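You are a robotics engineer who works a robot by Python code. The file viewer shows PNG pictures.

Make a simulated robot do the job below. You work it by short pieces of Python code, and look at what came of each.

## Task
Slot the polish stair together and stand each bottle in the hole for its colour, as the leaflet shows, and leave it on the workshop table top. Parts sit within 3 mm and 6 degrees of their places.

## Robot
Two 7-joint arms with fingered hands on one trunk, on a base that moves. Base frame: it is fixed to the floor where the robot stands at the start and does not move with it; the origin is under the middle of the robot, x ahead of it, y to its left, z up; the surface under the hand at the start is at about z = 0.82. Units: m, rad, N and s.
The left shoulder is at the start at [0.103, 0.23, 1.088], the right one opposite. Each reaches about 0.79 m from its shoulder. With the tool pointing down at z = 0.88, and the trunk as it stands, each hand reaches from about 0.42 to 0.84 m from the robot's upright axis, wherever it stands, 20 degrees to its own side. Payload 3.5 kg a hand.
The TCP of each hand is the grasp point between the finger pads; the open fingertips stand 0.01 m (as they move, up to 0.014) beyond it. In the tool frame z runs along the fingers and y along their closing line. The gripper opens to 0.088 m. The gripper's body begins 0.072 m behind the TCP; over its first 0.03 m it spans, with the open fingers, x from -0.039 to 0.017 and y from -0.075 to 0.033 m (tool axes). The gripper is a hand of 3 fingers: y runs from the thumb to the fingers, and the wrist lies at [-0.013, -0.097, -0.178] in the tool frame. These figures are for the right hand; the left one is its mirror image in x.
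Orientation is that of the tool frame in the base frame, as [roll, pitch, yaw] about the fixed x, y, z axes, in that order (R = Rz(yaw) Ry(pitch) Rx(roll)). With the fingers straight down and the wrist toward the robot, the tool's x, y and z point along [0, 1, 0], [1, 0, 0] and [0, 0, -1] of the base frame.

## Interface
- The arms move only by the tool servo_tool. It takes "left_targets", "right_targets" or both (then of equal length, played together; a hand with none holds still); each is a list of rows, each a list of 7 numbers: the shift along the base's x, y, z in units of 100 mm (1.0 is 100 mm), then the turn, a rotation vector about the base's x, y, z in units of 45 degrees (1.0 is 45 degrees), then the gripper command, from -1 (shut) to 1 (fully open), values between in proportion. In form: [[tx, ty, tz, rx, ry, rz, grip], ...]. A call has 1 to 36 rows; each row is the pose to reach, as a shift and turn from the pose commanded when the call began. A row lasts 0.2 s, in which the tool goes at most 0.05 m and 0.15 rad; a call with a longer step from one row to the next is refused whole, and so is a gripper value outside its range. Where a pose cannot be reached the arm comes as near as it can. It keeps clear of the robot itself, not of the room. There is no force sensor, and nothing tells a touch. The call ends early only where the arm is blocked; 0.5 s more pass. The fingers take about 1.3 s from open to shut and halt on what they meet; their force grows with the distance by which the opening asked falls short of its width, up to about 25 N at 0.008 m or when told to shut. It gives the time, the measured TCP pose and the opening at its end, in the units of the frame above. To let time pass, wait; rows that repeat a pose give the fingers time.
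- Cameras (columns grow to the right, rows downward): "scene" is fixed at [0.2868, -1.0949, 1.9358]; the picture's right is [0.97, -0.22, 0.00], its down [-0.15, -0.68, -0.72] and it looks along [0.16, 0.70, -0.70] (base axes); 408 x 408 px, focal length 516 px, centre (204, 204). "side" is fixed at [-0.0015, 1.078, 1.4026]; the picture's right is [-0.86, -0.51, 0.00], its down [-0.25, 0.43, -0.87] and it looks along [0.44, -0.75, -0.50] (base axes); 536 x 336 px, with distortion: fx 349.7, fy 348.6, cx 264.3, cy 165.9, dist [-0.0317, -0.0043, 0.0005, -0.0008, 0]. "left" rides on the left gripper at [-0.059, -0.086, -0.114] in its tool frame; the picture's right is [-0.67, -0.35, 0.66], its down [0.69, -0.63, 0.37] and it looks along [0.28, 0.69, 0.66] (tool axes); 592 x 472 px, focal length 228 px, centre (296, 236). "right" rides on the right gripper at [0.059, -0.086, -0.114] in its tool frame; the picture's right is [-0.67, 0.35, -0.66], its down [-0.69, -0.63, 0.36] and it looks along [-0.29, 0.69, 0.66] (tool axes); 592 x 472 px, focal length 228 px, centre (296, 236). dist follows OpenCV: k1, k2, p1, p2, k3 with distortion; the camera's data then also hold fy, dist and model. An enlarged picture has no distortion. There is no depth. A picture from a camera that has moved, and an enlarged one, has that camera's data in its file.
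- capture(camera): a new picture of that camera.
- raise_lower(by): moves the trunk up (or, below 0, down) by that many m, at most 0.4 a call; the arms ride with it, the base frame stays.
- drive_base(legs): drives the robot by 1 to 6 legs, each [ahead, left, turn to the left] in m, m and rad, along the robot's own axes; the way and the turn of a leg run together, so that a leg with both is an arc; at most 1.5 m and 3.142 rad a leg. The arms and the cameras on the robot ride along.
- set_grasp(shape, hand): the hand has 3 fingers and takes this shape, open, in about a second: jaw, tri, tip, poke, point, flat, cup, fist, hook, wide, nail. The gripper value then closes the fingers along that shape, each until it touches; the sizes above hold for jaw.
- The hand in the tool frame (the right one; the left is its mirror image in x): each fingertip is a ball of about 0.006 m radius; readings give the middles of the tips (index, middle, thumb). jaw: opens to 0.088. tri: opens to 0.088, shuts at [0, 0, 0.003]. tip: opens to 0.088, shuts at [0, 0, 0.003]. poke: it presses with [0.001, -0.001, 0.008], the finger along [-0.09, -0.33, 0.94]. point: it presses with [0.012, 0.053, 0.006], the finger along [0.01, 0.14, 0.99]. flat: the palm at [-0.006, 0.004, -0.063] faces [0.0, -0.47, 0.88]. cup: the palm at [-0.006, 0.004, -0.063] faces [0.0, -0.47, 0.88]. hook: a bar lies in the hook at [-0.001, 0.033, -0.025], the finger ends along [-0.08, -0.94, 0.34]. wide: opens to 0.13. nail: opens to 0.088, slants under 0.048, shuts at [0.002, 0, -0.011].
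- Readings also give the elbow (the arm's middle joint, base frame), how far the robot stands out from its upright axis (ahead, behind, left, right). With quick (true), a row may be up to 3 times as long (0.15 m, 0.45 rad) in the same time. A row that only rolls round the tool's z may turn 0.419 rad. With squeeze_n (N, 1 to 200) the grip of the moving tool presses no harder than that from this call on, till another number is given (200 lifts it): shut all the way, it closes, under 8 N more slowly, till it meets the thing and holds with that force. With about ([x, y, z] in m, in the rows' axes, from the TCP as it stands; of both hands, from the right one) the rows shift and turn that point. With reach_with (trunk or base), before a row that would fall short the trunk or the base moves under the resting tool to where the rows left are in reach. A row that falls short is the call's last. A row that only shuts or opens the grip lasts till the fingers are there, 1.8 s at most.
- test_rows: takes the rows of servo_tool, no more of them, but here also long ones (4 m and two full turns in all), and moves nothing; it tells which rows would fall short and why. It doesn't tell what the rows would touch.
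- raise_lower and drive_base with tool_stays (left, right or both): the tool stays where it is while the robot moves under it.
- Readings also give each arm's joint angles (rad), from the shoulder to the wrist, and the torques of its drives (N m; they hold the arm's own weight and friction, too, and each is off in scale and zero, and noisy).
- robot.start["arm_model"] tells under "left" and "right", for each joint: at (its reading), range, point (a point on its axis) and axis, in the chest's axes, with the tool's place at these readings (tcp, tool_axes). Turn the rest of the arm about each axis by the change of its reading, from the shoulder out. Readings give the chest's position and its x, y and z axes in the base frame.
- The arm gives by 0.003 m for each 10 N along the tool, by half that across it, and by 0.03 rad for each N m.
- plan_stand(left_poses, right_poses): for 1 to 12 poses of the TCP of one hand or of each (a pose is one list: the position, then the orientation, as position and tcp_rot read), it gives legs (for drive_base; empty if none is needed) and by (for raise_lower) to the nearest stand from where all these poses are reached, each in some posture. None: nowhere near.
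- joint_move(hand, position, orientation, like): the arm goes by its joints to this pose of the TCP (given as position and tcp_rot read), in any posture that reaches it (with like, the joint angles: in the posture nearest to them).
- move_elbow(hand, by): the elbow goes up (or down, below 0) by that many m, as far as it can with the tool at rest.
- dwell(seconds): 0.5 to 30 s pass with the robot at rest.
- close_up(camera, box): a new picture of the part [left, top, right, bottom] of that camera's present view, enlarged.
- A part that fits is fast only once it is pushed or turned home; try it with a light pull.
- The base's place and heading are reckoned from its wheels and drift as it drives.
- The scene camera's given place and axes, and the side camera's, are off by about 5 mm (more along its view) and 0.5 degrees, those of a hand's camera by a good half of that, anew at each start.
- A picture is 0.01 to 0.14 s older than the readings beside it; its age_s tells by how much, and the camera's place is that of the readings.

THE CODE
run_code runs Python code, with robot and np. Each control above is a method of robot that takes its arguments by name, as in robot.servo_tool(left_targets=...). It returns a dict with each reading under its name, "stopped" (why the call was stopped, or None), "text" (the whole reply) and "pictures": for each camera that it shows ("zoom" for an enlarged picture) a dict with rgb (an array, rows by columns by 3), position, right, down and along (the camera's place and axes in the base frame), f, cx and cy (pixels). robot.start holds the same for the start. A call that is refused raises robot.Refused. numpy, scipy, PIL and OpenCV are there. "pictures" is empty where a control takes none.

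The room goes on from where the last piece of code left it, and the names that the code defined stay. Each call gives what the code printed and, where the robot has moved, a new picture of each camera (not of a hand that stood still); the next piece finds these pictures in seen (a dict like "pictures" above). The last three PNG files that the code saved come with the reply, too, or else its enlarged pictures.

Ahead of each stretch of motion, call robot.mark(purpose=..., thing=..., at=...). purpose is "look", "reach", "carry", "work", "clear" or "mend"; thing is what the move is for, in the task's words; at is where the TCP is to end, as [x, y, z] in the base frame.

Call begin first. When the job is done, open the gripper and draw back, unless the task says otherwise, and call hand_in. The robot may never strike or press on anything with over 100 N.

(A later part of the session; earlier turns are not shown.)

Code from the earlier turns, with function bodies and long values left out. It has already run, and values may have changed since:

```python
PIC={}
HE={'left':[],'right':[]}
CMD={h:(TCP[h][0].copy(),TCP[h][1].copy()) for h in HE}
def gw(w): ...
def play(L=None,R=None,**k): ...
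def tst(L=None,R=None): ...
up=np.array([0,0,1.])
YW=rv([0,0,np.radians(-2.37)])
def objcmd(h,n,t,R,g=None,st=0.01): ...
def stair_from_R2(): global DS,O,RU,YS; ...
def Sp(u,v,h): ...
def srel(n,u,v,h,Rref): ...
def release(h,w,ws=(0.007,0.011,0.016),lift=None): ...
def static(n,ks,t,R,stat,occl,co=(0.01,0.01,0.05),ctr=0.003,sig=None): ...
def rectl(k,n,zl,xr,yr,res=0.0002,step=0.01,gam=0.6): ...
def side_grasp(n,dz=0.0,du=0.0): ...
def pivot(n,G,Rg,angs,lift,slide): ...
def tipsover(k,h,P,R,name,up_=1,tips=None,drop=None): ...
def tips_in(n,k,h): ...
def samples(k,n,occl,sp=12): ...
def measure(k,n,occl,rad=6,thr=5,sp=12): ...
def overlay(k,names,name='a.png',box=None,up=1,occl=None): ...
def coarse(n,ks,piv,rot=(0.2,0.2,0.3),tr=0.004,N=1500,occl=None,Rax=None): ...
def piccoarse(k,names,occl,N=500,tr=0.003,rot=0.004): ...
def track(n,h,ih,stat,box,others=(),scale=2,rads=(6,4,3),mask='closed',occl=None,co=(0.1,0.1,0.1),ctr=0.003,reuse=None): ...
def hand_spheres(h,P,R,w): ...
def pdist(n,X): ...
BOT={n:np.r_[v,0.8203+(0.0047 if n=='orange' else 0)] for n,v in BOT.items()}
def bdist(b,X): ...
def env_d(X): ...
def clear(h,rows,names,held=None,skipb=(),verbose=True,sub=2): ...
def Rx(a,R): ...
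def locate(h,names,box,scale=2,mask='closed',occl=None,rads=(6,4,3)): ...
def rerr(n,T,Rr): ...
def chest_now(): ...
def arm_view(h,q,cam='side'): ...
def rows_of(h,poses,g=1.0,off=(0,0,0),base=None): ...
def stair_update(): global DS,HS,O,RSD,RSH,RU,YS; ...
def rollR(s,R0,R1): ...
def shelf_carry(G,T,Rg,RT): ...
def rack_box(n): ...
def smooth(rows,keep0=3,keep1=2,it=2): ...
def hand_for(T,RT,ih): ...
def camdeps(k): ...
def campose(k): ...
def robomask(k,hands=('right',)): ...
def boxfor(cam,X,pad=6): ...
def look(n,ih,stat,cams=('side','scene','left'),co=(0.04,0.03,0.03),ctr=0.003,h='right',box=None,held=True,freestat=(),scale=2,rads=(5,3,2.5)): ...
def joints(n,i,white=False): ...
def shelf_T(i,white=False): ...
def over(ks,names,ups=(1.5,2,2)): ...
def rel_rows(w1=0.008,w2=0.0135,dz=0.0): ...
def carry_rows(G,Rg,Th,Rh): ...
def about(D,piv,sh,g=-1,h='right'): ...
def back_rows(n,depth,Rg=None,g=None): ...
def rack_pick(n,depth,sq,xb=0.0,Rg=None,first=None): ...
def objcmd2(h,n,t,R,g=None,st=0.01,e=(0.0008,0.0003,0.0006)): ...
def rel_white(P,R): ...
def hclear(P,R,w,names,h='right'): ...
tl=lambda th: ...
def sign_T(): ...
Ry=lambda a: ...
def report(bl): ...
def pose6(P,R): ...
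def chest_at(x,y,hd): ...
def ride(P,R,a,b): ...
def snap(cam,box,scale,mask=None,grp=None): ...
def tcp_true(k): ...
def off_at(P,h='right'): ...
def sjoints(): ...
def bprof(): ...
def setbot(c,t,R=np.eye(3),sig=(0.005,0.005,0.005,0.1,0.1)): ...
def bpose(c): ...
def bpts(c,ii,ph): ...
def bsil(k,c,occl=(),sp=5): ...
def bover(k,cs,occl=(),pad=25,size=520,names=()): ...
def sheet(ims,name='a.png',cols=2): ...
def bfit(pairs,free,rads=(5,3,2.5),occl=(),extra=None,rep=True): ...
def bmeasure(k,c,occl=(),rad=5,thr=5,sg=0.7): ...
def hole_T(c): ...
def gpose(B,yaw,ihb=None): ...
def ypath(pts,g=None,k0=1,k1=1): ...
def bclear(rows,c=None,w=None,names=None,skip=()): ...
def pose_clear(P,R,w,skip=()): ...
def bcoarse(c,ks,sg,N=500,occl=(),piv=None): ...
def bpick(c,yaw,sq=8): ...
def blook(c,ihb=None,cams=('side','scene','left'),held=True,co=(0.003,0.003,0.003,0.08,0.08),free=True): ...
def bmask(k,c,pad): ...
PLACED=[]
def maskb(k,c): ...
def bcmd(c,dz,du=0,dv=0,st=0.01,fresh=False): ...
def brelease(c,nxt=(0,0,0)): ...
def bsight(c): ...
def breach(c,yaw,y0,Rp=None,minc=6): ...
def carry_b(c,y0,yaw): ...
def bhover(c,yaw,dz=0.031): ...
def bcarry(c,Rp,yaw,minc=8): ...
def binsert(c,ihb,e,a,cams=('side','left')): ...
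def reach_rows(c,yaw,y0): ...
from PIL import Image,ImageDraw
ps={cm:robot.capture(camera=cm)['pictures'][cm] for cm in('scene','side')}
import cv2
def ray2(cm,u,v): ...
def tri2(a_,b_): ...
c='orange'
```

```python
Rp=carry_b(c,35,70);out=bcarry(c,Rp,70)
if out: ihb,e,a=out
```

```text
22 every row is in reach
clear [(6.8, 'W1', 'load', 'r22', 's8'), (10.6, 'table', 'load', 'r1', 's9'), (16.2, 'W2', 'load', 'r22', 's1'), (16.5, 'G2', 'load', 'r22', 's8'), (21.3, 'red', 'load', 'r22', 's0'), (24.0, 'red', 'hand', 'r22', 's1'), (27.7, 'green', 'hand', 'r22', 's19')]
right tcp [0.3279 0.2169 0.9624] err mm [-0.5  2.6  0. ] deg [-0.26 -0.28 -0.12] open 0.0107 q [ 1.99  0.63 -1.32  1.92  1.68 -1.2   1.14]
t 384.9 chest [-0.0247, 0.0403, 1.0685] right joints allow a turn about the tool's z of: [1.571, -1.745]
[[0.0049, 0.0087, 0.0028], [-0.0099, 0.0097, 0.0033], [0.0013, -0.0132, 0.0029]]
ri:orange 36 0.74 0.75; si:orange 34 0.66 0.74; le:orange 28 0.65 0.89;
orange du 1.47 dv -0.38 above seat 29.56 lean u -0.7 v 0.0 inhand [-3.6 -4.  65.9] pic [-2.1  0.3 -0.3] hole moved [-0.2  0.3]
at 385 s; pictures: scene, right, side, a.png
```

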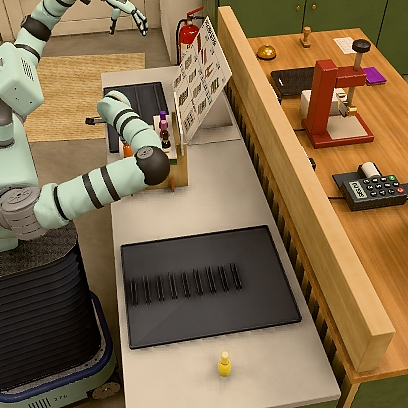

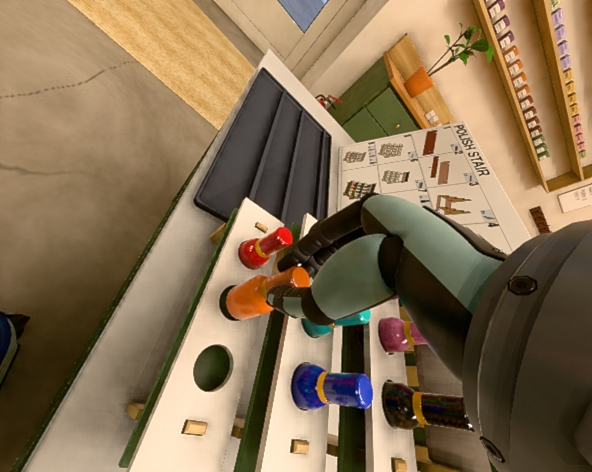

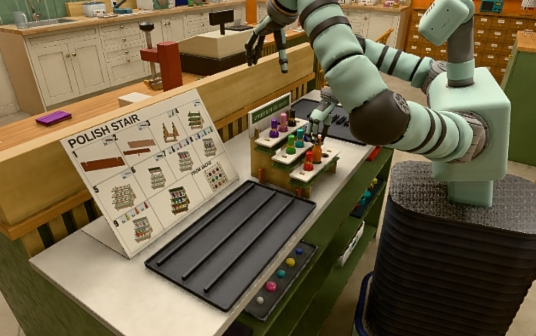

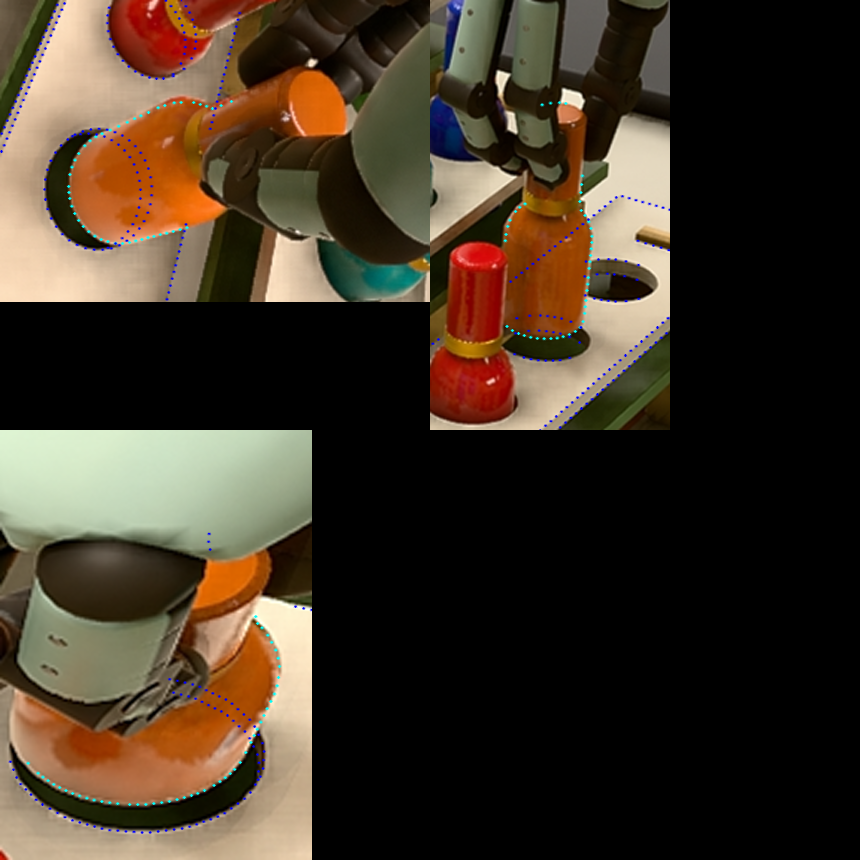

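```python
res=binsert(c,ihb,e,a);print(res and res[1:])
```

```text
right tcp [0.3288 0.2163 0.9586] err mm [ 0.8  1.7 -0.7] deg [-0.22 -0.29 -0.12] open 0.0107 q [ 1.98  0.63 -1.32  1.92  1.68 -1.19  1.13]
t 386.2 chest [-0.0246, 0.0403, 1.0684] right joints allow a turn about the tool's z of: [1.571, -1.745]
ri:orange 32 0.48 0.78; si:orange 32 0.90 0.75; le:orange 28 0.39 0.93;
orange du 1.57 dv 0.10 above seat 26.11 lean u 0.5 v -1.2 inhand [-3.7 -3.9 66.1] pic [-2.3  1.1  0.2] hole moved [ 0.  -0.1]
right tcp [0.3263 0.2181 0.9593] err mm [-0.2  2.1 -0.4] deg [-0.16 -0.16 -0.18] open 0.0107 q [ 2.    0.61 -1.33  1.91  1.7  -1.21  1.14]
t 386.8 chest [-0.0248, 0.0407, 1.0684] right joints allow a turn about the tool's z of: [1.571, -1.745]
ri:orange 34 0.49 0.85; si:orange 37 0.79 0.70; le:orange 27 0.48 0.96;
orange du -1.31 dv -0.06 above seat 26.78 lean u 0.2 v 0.2 inhand [-3.7 -3.9 66.2] pic [-2.8  0.7  0.2] hole moved [ 0.1 -0.1]
right tcp [0.3269 0.2181 0.9589] err mm [-0.4  2.3 -0.5] deg [-0.34  0.07 -0.15] open 0.0109 q [ 2.    0.61 -1.33  1.91  1.7  -1.21  1.14]
t 387.2 chest [-0.0246, 0.0403, 1.0684] right joints allow a turn about the tool's z of: [1.571, -1.745]
ri:orange 31 0.58 0.90; si:orange 37 0.81 0.73; le:orange 27 0.50 0.93;
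orange du -1.05 dv -0.49 above seat 26.52 lean u 0.6 v -0.3 inhand [-3.4 -3.7 66.1] pic [-2.8  0.1  0.3] hole moved [0.1 0.1]
right tcp [0.3272 0.2169 0.9338] err mm [-0.7  0.9  1.1] deg [-0.33  0.12 -0.12] open 0.0094 q [ 1.95  0.6  -1.36  1.92  1.62 -1.18  1.16]
t 388.7 chest [-0.0246, 0.0402, 1.0684] right joints allow a turn about the tool's z of: [1.396, -1.745]
[[0.0046, 0.0083, 0.0029], [-0.0089, 0.0097, 0.0021], [-0.0001, -0.0138, 0.0021]]
ri:orange 14 0.62 0.86; si:orange 15 0.57 0.87; le:orange 10 1.04 0.60;
orange du -0.82 dv -0.63 above seat 1.36 lean u 2.0 v 2.1 inhand [-2.2 -3.3 65.8] pic [-2.2  0.4 -0.2] hole moved [-0.1 -0. ]
(array([-0.8159, -0.6251,  1.3583]), array([2.0303, 2.116 ]))
at 389 s; pictures: scene, right, side, a.png
```

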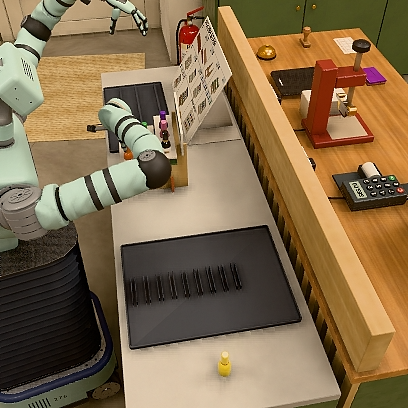

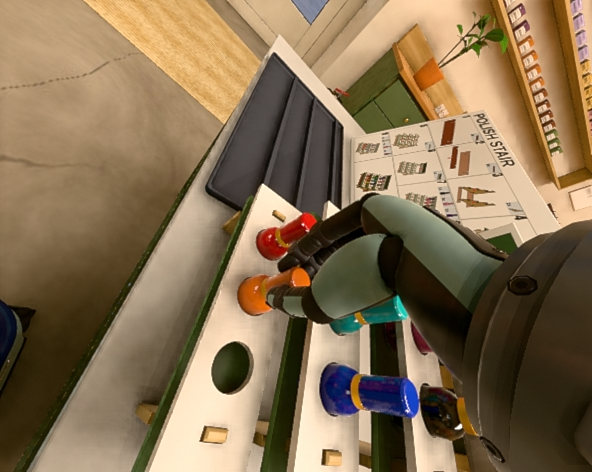

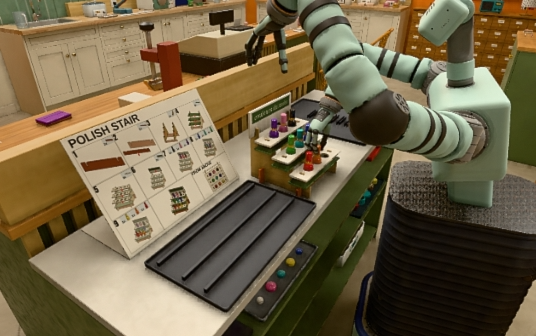

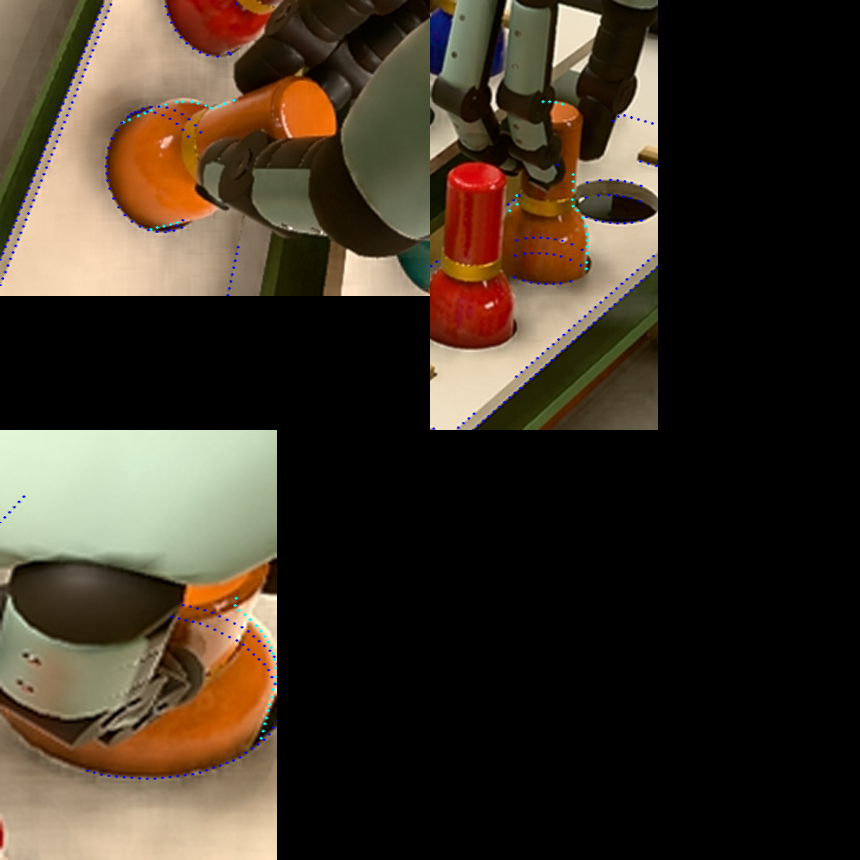

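```python
e,a=brelease('orange')
for yw in (-20,0):
    G,Rp=reach_rows('yellow',yw,70);print(yw,len(Rp),tst(R=Rp));bclear(Rp)
```

```text
right tcp [0.3266 0.2171 0.9625] err mm [-1.3  1.1 -0.2] deg [-0.38  0.08 -0.15] open 0.0308 q [ 2.    0.62 -1.33  1.91  1.71 -1.21  1.13]
t 390.7 chest [-0.0245, 0.0403, 1.0684] right joints allow a turn about the tool's z of: [1.571, -1.745]
ri:orange 27 0.63 0.74; si:orange 34 0.46 0.85; le:orange 12 0.32 1.00;
orange du 1.12 dv 0.85 above seat 0.09 lean u -0.5 v -0.1 inhand [-4.2 -1.5 95.8] pic [-1.8  1.  -0.1] hole moved [ 0. -0.]
-20 22 every row is in reach
clear [(11.1, 'yellow', 'hand', 'r22', 's24'), (14.6, 'orange', 'hand', 'r1', 's0'), (23.8, 'blue', 'hand', 'r3', 's15'), (24.2, 'teal', 'hand', 'r2', 's17'), (24.9, 'red', 'hand', 'r1', 's0')]
0 22 every row is in reach
clear [(11.1, 'yellow', 'hand', 'r22', 's24'), (14.6, 'orange', 'hand', 'r1', 's0'), (24.4, 'blue', 'hand', 'r3', 's15'), (24.4, 'teal', 'hand', 'r2', 's17'), (24.9, 'red', 'hand', 'r1', 's0')]
at 391 s; pictures: scene, right, side, a.png
```

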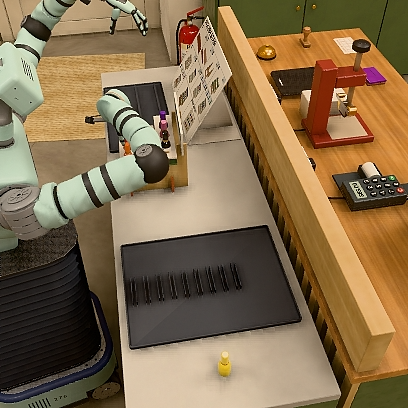

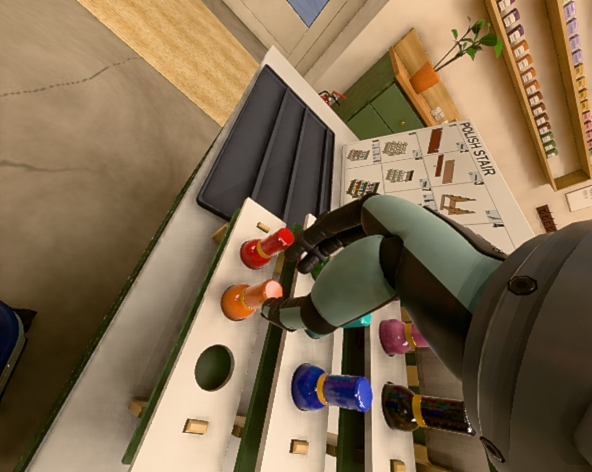

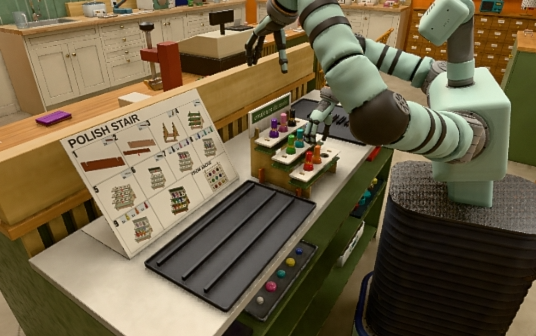

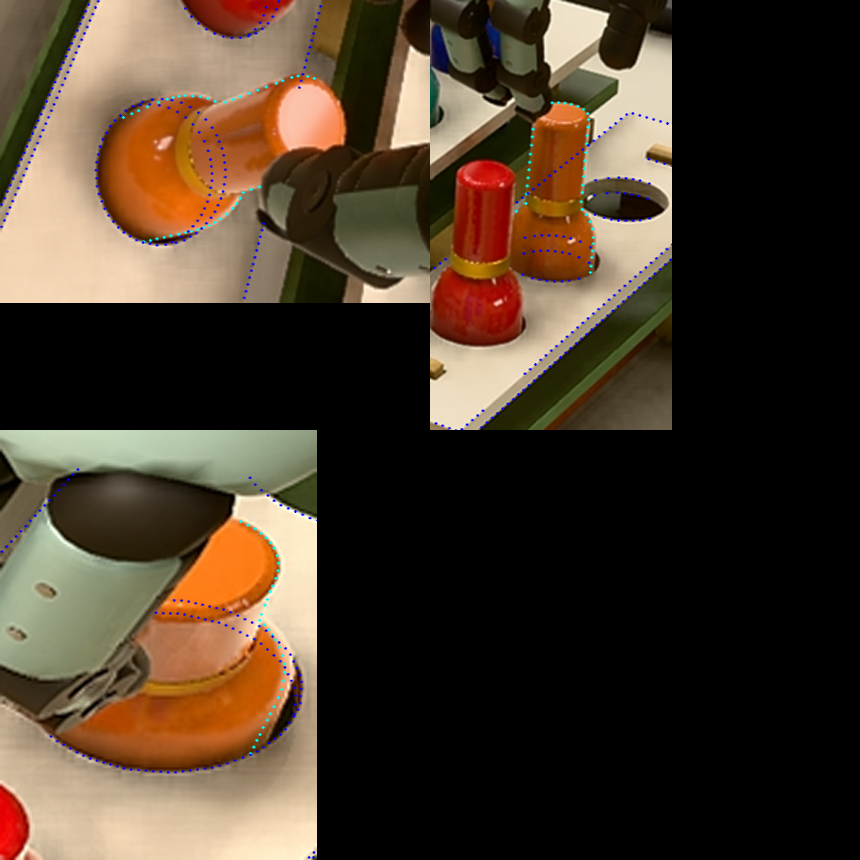

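```python
c='yellow';r=breach(c,-5,70)
```

```text
22 every row is in reach
clear [(11.1, 'yellow', 'hand', 'r22', 's24'), (14.6, 'orange', 'hand', 'r1', 's0'), (24.2, 'blue', 'hand', 'r3', 's15'), (24.4, 'teal', 'hand', 'r2', 's17'), (24.9, 'red', 'hand', 'r1', 's0')]
right tcp [ 0.4601 -0.5303  0.915 ] err mm [3.6 0.3 1.1] deg [-0.16  0.35  0.1 ] open 0.031 q [ 0.19  1.12  0.8   1.54  1.65 -1.89  0.51]
t 396.5 chest [-0.0259, 0.0386, 1.0669] right joints allow a turn about the tool's z of: [1.745, -1.396]
ri:yellow 67 0.70 0.79;
sight yellow shift [2.  1.2 0.1] score 0.16
pre [ 1.4 -0.8 27.6]
right tcp [ 0.4587 -0.53    0.8868] err mm [ 0.6 -0.3 -0. ] deg [-0.12  0.33 -0.03] open 0.031 q [ 0.18  1.06  0.78  1.56  1.59 -1.83  0.46]
t 397.5 chest [-0.0258, 0.0386, 1.0669] right joints allow a turn about the tool's z of: [1.745, -1.571]
ri:yellow 55 0.50 0.93;
sight yellow shift [0.4 0.6 0.1] score 0.14
at (tool axes) [0.1 1.5 0.6]
right tcp [ 0.4588 -0.5301  0.8868] err mm [ 0.6 -0.4 -0. ] deg [-0.1   0.34 -0.05] open 0.011 q [ 0.18  1.06  0.78  1.56  1.59 -1.83  0.46]
t 398.8 chest [-0.0258, 0.0386, 1.0669] right joints allow a turn about the tool's z of: [1.745, -1.571]
[[0.0059, 0.0098, 0.0031], [-0.01, 0.0101, 0.0041], [-0.0002, -0.014, 0.0029]]
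at 399 s; pictures: scene, right, side, a.png
```

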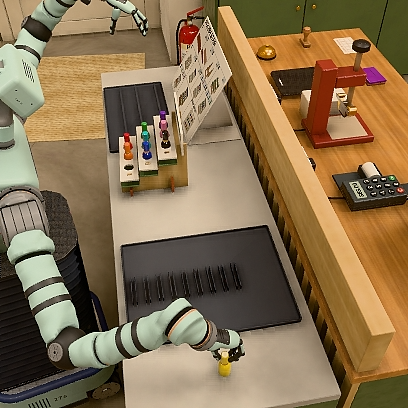

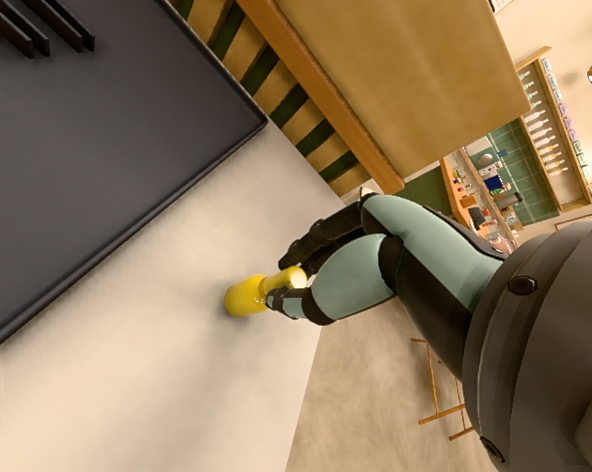

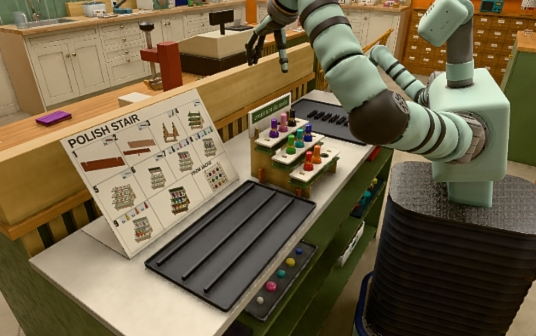

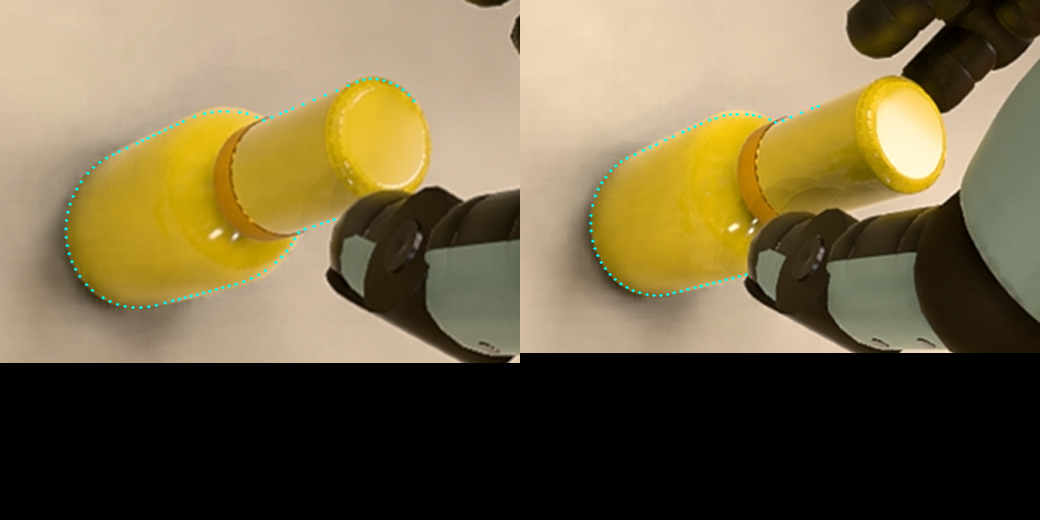

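```python
Rp=carry_b(c,-5,70);out=bcarry(c,Rp,70)
if out: ihb,e,a=out
```

```text
24 every row is in reach
clear [(5.7, 'table', 'load', 'r1', 's9'), (6.7, 'W1', 'load', 'r24', 's8'), (16.2, 'W2', 'load', 'r24', 's1'), (16.7, 'G2', 'load', 'r24', 's8'), (18.1, 'SR', 'load', 'r24', 's10'), (21.3, 'orange', 'load', 'r24', 's0'), (24.0, 'orange', 'hand', 'r24', 's1')]
right tcp [0.3225 0.1658 0.9606] err mm [-1.4  1.1 -1.7] deg [-0.14 -0.2  -0.22] open 0.0095 q [ 1.57  0.59 -0.88  2.09  1.72 -1.73  1.22]
t 404.6 chest [-0.0256, 0.0399, 1.0688] right joints allow a turn about the tool's z of: [1.92, -1.745]
[[0.0059, 0.0098, 0.0031], [-0.01, 0.0101, 0.0041], [0.0, -0.0127, 0.0022]]
ri:yellow 39 0.55 0.74; si:yellow 40 0.73 0.82; le:yellow 15 0.60 1.00;
yellow du -2.65 dv -0.71 above seat 28.90 lean u 2.1 v 2.0 inhand [ 0.1 -4.9 67. ] pic [-1.5  0.9  1.8] hole moved [-0.1 -0. ]
at 405 s; pictures: scene, right, side, a.png
```

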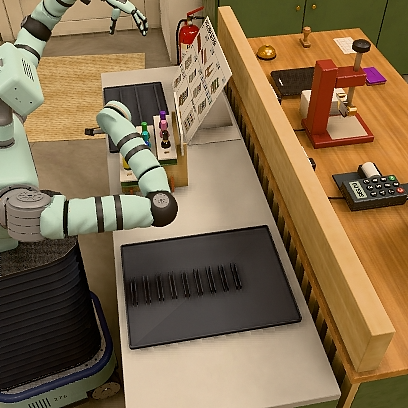

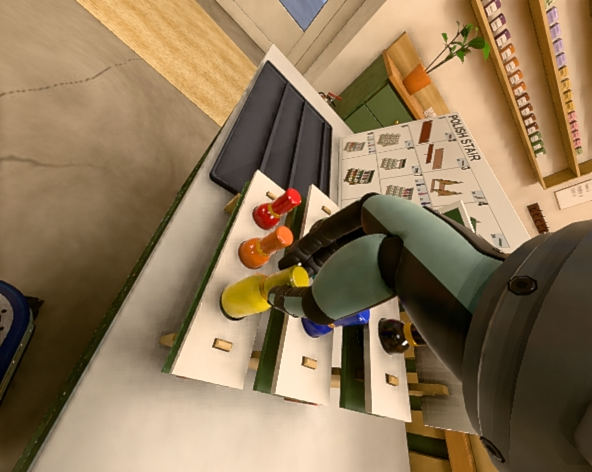

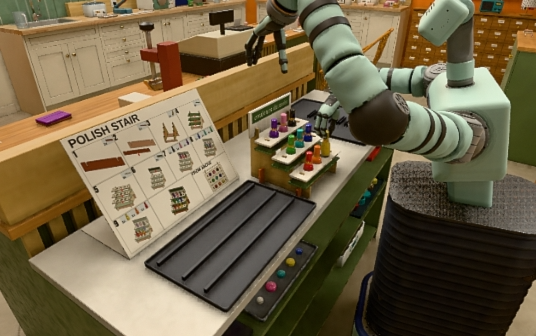

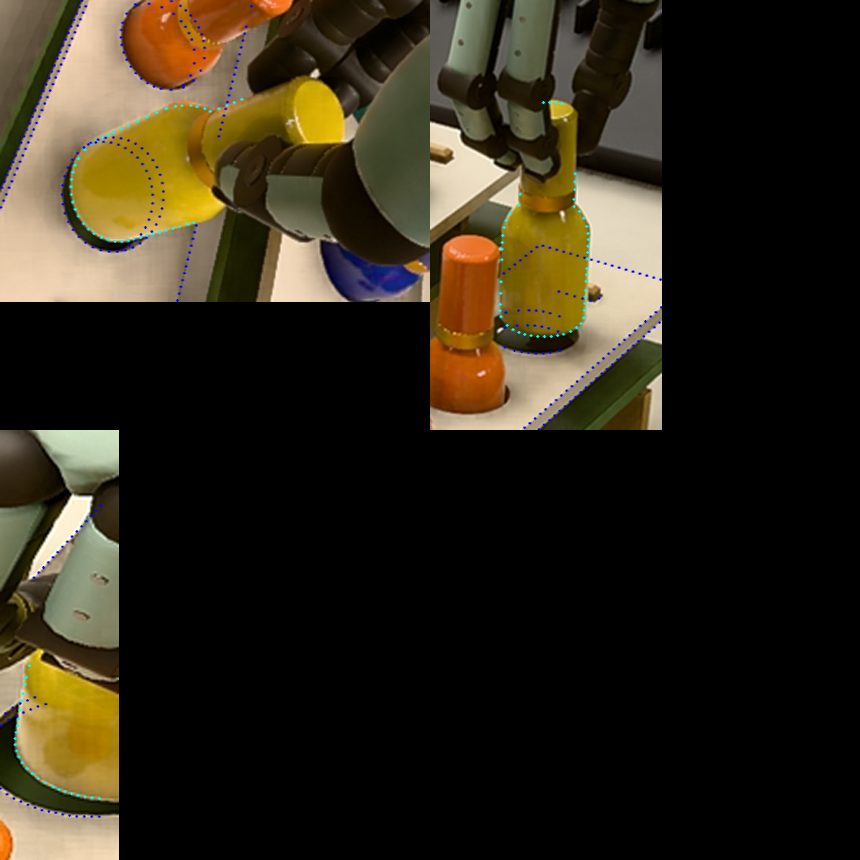

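```python
res=binsert(c,ihb,e,a);print(res and res[1:])
```

```text
right tcp [0.3227 0.165  0.9607] err mm [-0.5  2.1  0.6] deg [-0.17 -0.08 -0.26] open 0.0095 q [ 1.55  0.6  -0.88  2.13  1.65 -1.72  1.23]
t 405.3 chest [-0.0256, 0.0398, 1.0688] right joints allow a turn about the tool's z of: [1.92, -1.745]
ri:yellow 39 0.51 0.79; si:yellow 37 0.67 0.81; le:yellow 18 0.50 0.94;
yellow du -0.92 dv 0.29 above seat 27.06 lean u 0.6 v 0.2 inhand [ 0.5 -5.1 66.8] pic [-1.8  0.9  0.2] hole moved [-0.1 -0. ]
right tcp [0.3235 0.1644 0.9326] err mm [-0.1  1.7 -0.3] deg [-0.17 -0.13 -0.33] open 0.0102 q [ 1.47  0.58 -0.9   2.14  1.57 -1.71  1.2 ]
t 406.8 chest [-0.0256, 0.0399, 1.0684] right joints allow a turn about the tool's z of: [1.92, -1.92]
[[0.0059, 0.0098, 0.0031], [-0.0086, 0.0103, 0.0029], [-0.0004, -0.0142, 0.0018]]
ri:yellow 14 0.60 0.79; si:yellow 15 0.54 0.87; le:yellow 6 0.42 0.83;
yellow du 0.65 dv 0.21 above seat 0.01 lean u 0.3 v -0.6 inhand [-0.4 -4.6 66.1] pic [-2.4  0.9  0.2] hole moved [0.1 0. ]
(array([0.6522, 0.2055, 0.0086]), array([ 0.2512, -0.6237]))
at 407 s; pictures: scene, right, side, a.png
```

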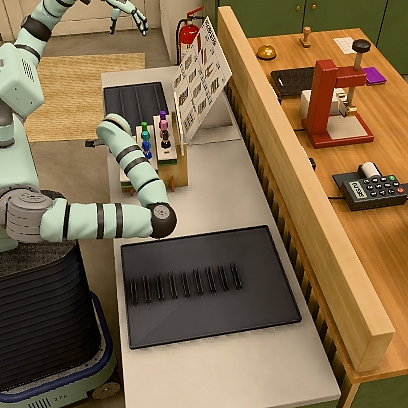

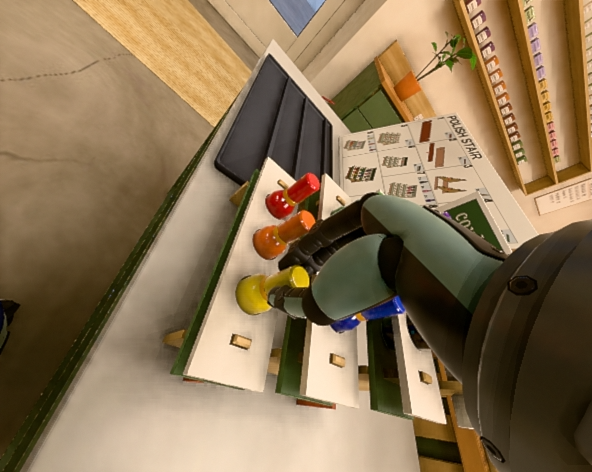

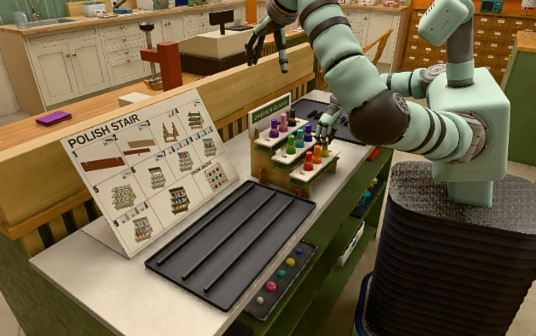

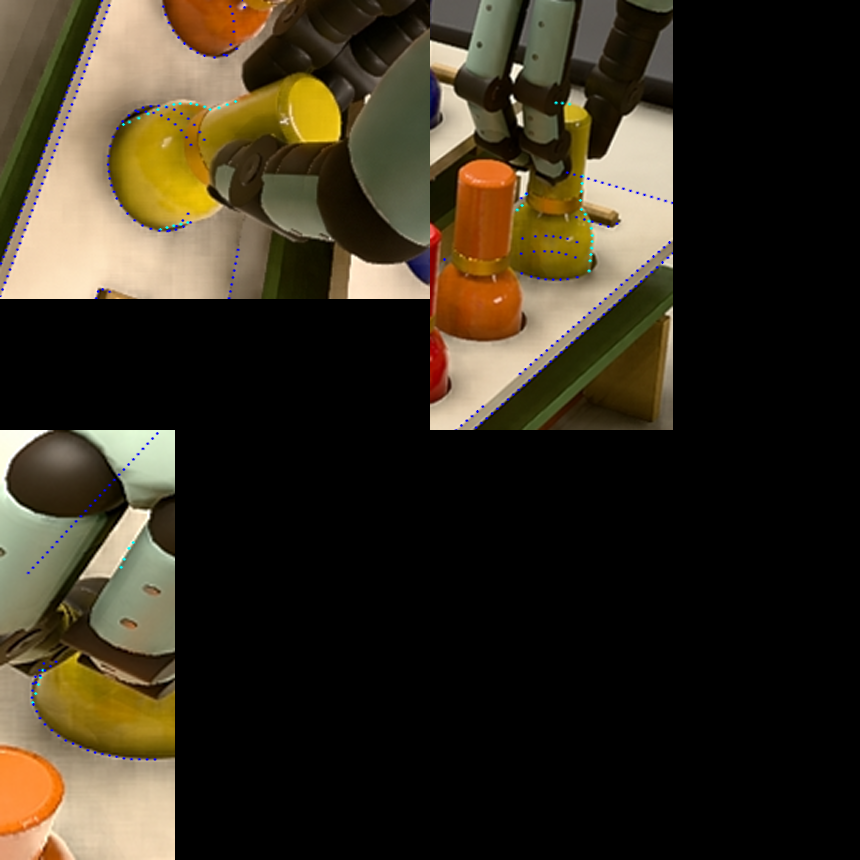

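```python
P0,R0=CMD['right'];Pt=P0-off_at(P0)[0]
first=[(P0-0.0004*up,R0,gw(0.026)),(P0+0.010*up,R0,gw(0.028)),(P0+0.030*up,R0,gw(0.032))]
sv=CMD['right'];CMD['right']=(first[-1][0],R0)
END=np.array([0.335,-0.07,1.04])
rest=ypath([(Pt+[-0.004,-0.025,0.058],69,0.03),(Pt+[0.0,-0.10,0.09],66,0.045),(END,60,0.045)],gw(0.032),1,2);CMD['right']=sv
n=len(rest);rest=[(p,R,gw(0.032)+(1-gw(0.032))*np.clip((i-1)/(n-2),0,1)) for i,(p,R,g) in enumerate(rest)]
Rp=first+rest
BOT['yellow']=hole_T('yellow');s=tst(R=Rp);print(len(Rp),s);o=bclear(Rp,skip=('yellow',))
print([(p.round(3),round(g,2)) for p,R,g in Rp])
if 'every row' in s and o[0][0]>8:
    robot.mark(purpose='clear',thing='yellow bottle',at=[float(x) for x in END]);play(R=Rp);PLACED.append('yellow')
```

```text
10 every row is in reach
clear [(5.8, 'orange', 'hand', 'r1', 's5'), (10.7, 'W2', 'hand', 'r1', 's12'), (23.6, 'teal', 'hand', 'r1', 's18'), (23.7, 'blue', 'hand', 'r1', 's17'), (26.8, 'G2', 'hand', 'r1', 's12')]
[(array([0.324, 0.163, 0.932]), -0.41), (array([0.324, 0.163, 0.943]), -0.36), (array([0.324, 0.163, 0.963]), -0.27), (array([0.322, 0.15 , 0.977]), np.float64(-0.27)), (array([0.321, 0.128, 0.992]), np.float64(-0.27)), (array([0.322, 0.098, 1.006]), np.float64(-0.02)), (array([0.324, 0.06 , 1.019]), np.float64(0.24)), (array([0.327, 0.018, 1.027]), np.float64(0.49)), (array([ 0.33 , -0.026,  1.033]), np.float64(0.75)), (array([ 0.333, -0.07 ,  1.039]), np.float64(1.0))]
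at 407 s; pictures: scene, side
```

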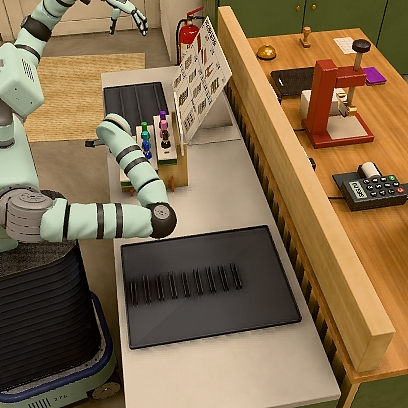

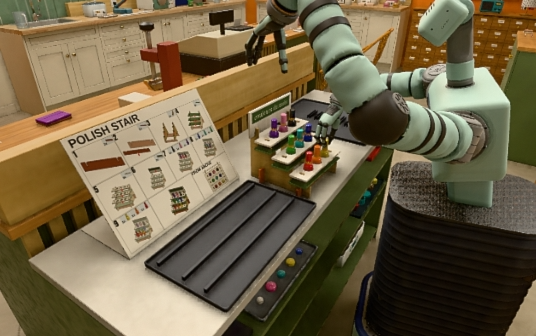

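```python
robot.mark(purpose='clear',thing='yellow bottle',at=[float(x) for x in END]);play(R=[(p,R,float(g)) for p,R,g in Rp]);PLACED.append('yellow')
```

```text
right tcp [ 0.334  -0.0685  1.0375] err mm [ 0.7  1.4 -1.1] deg [-0.13 -0.04 -0.11] open 0.0818 q [ 1.25  1.42 -0.28  2.39  2.3  -1.68  0.98]
t 410.4 chest [-0.0233, 0.0416, 1.0655] right joints allow a turn about the tool's z of: [0.524, -0.873]
at 410 s; pictures: scene, right, side
```

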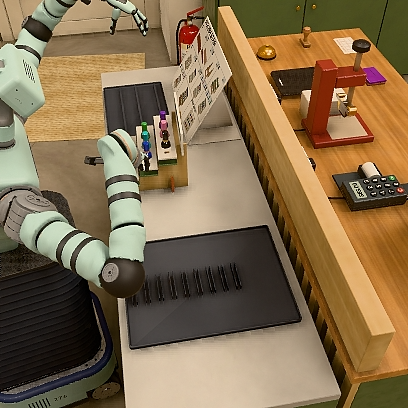

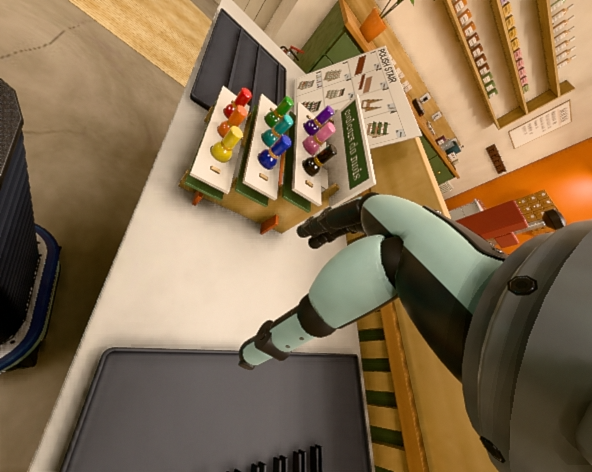

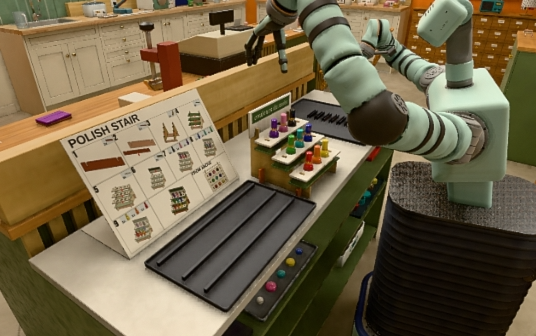

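```python
X=np.array([Sp(u,v,hh) for u,hh in((-0.01,0.0),(-0.01,0.13),(0.21,0.25),(0.21,0.0)) for v in(-0.125,0.125)])
KS={}
for cm in('right','left','side','scene'):
    KS[cm]=snap(cm,boxfor(cm,X,3),6 if cm not in HE else 5,'open' if cm in HE else None);print(cm,PIC[KS[cm]]['rgb'].shape)
for cm in('right','left','side'): Image.fromarray(PIC[KS[cm]]['rgb']).save('f_%s.png'%cm)
```

```text
right (1045, 1220, 3)
left (1470, 1240, 3)
side (774, 684, 3)
scene (738, 492, 3)
at 420 s; pictures: f_right.png, f_left.png, f_side.png
```

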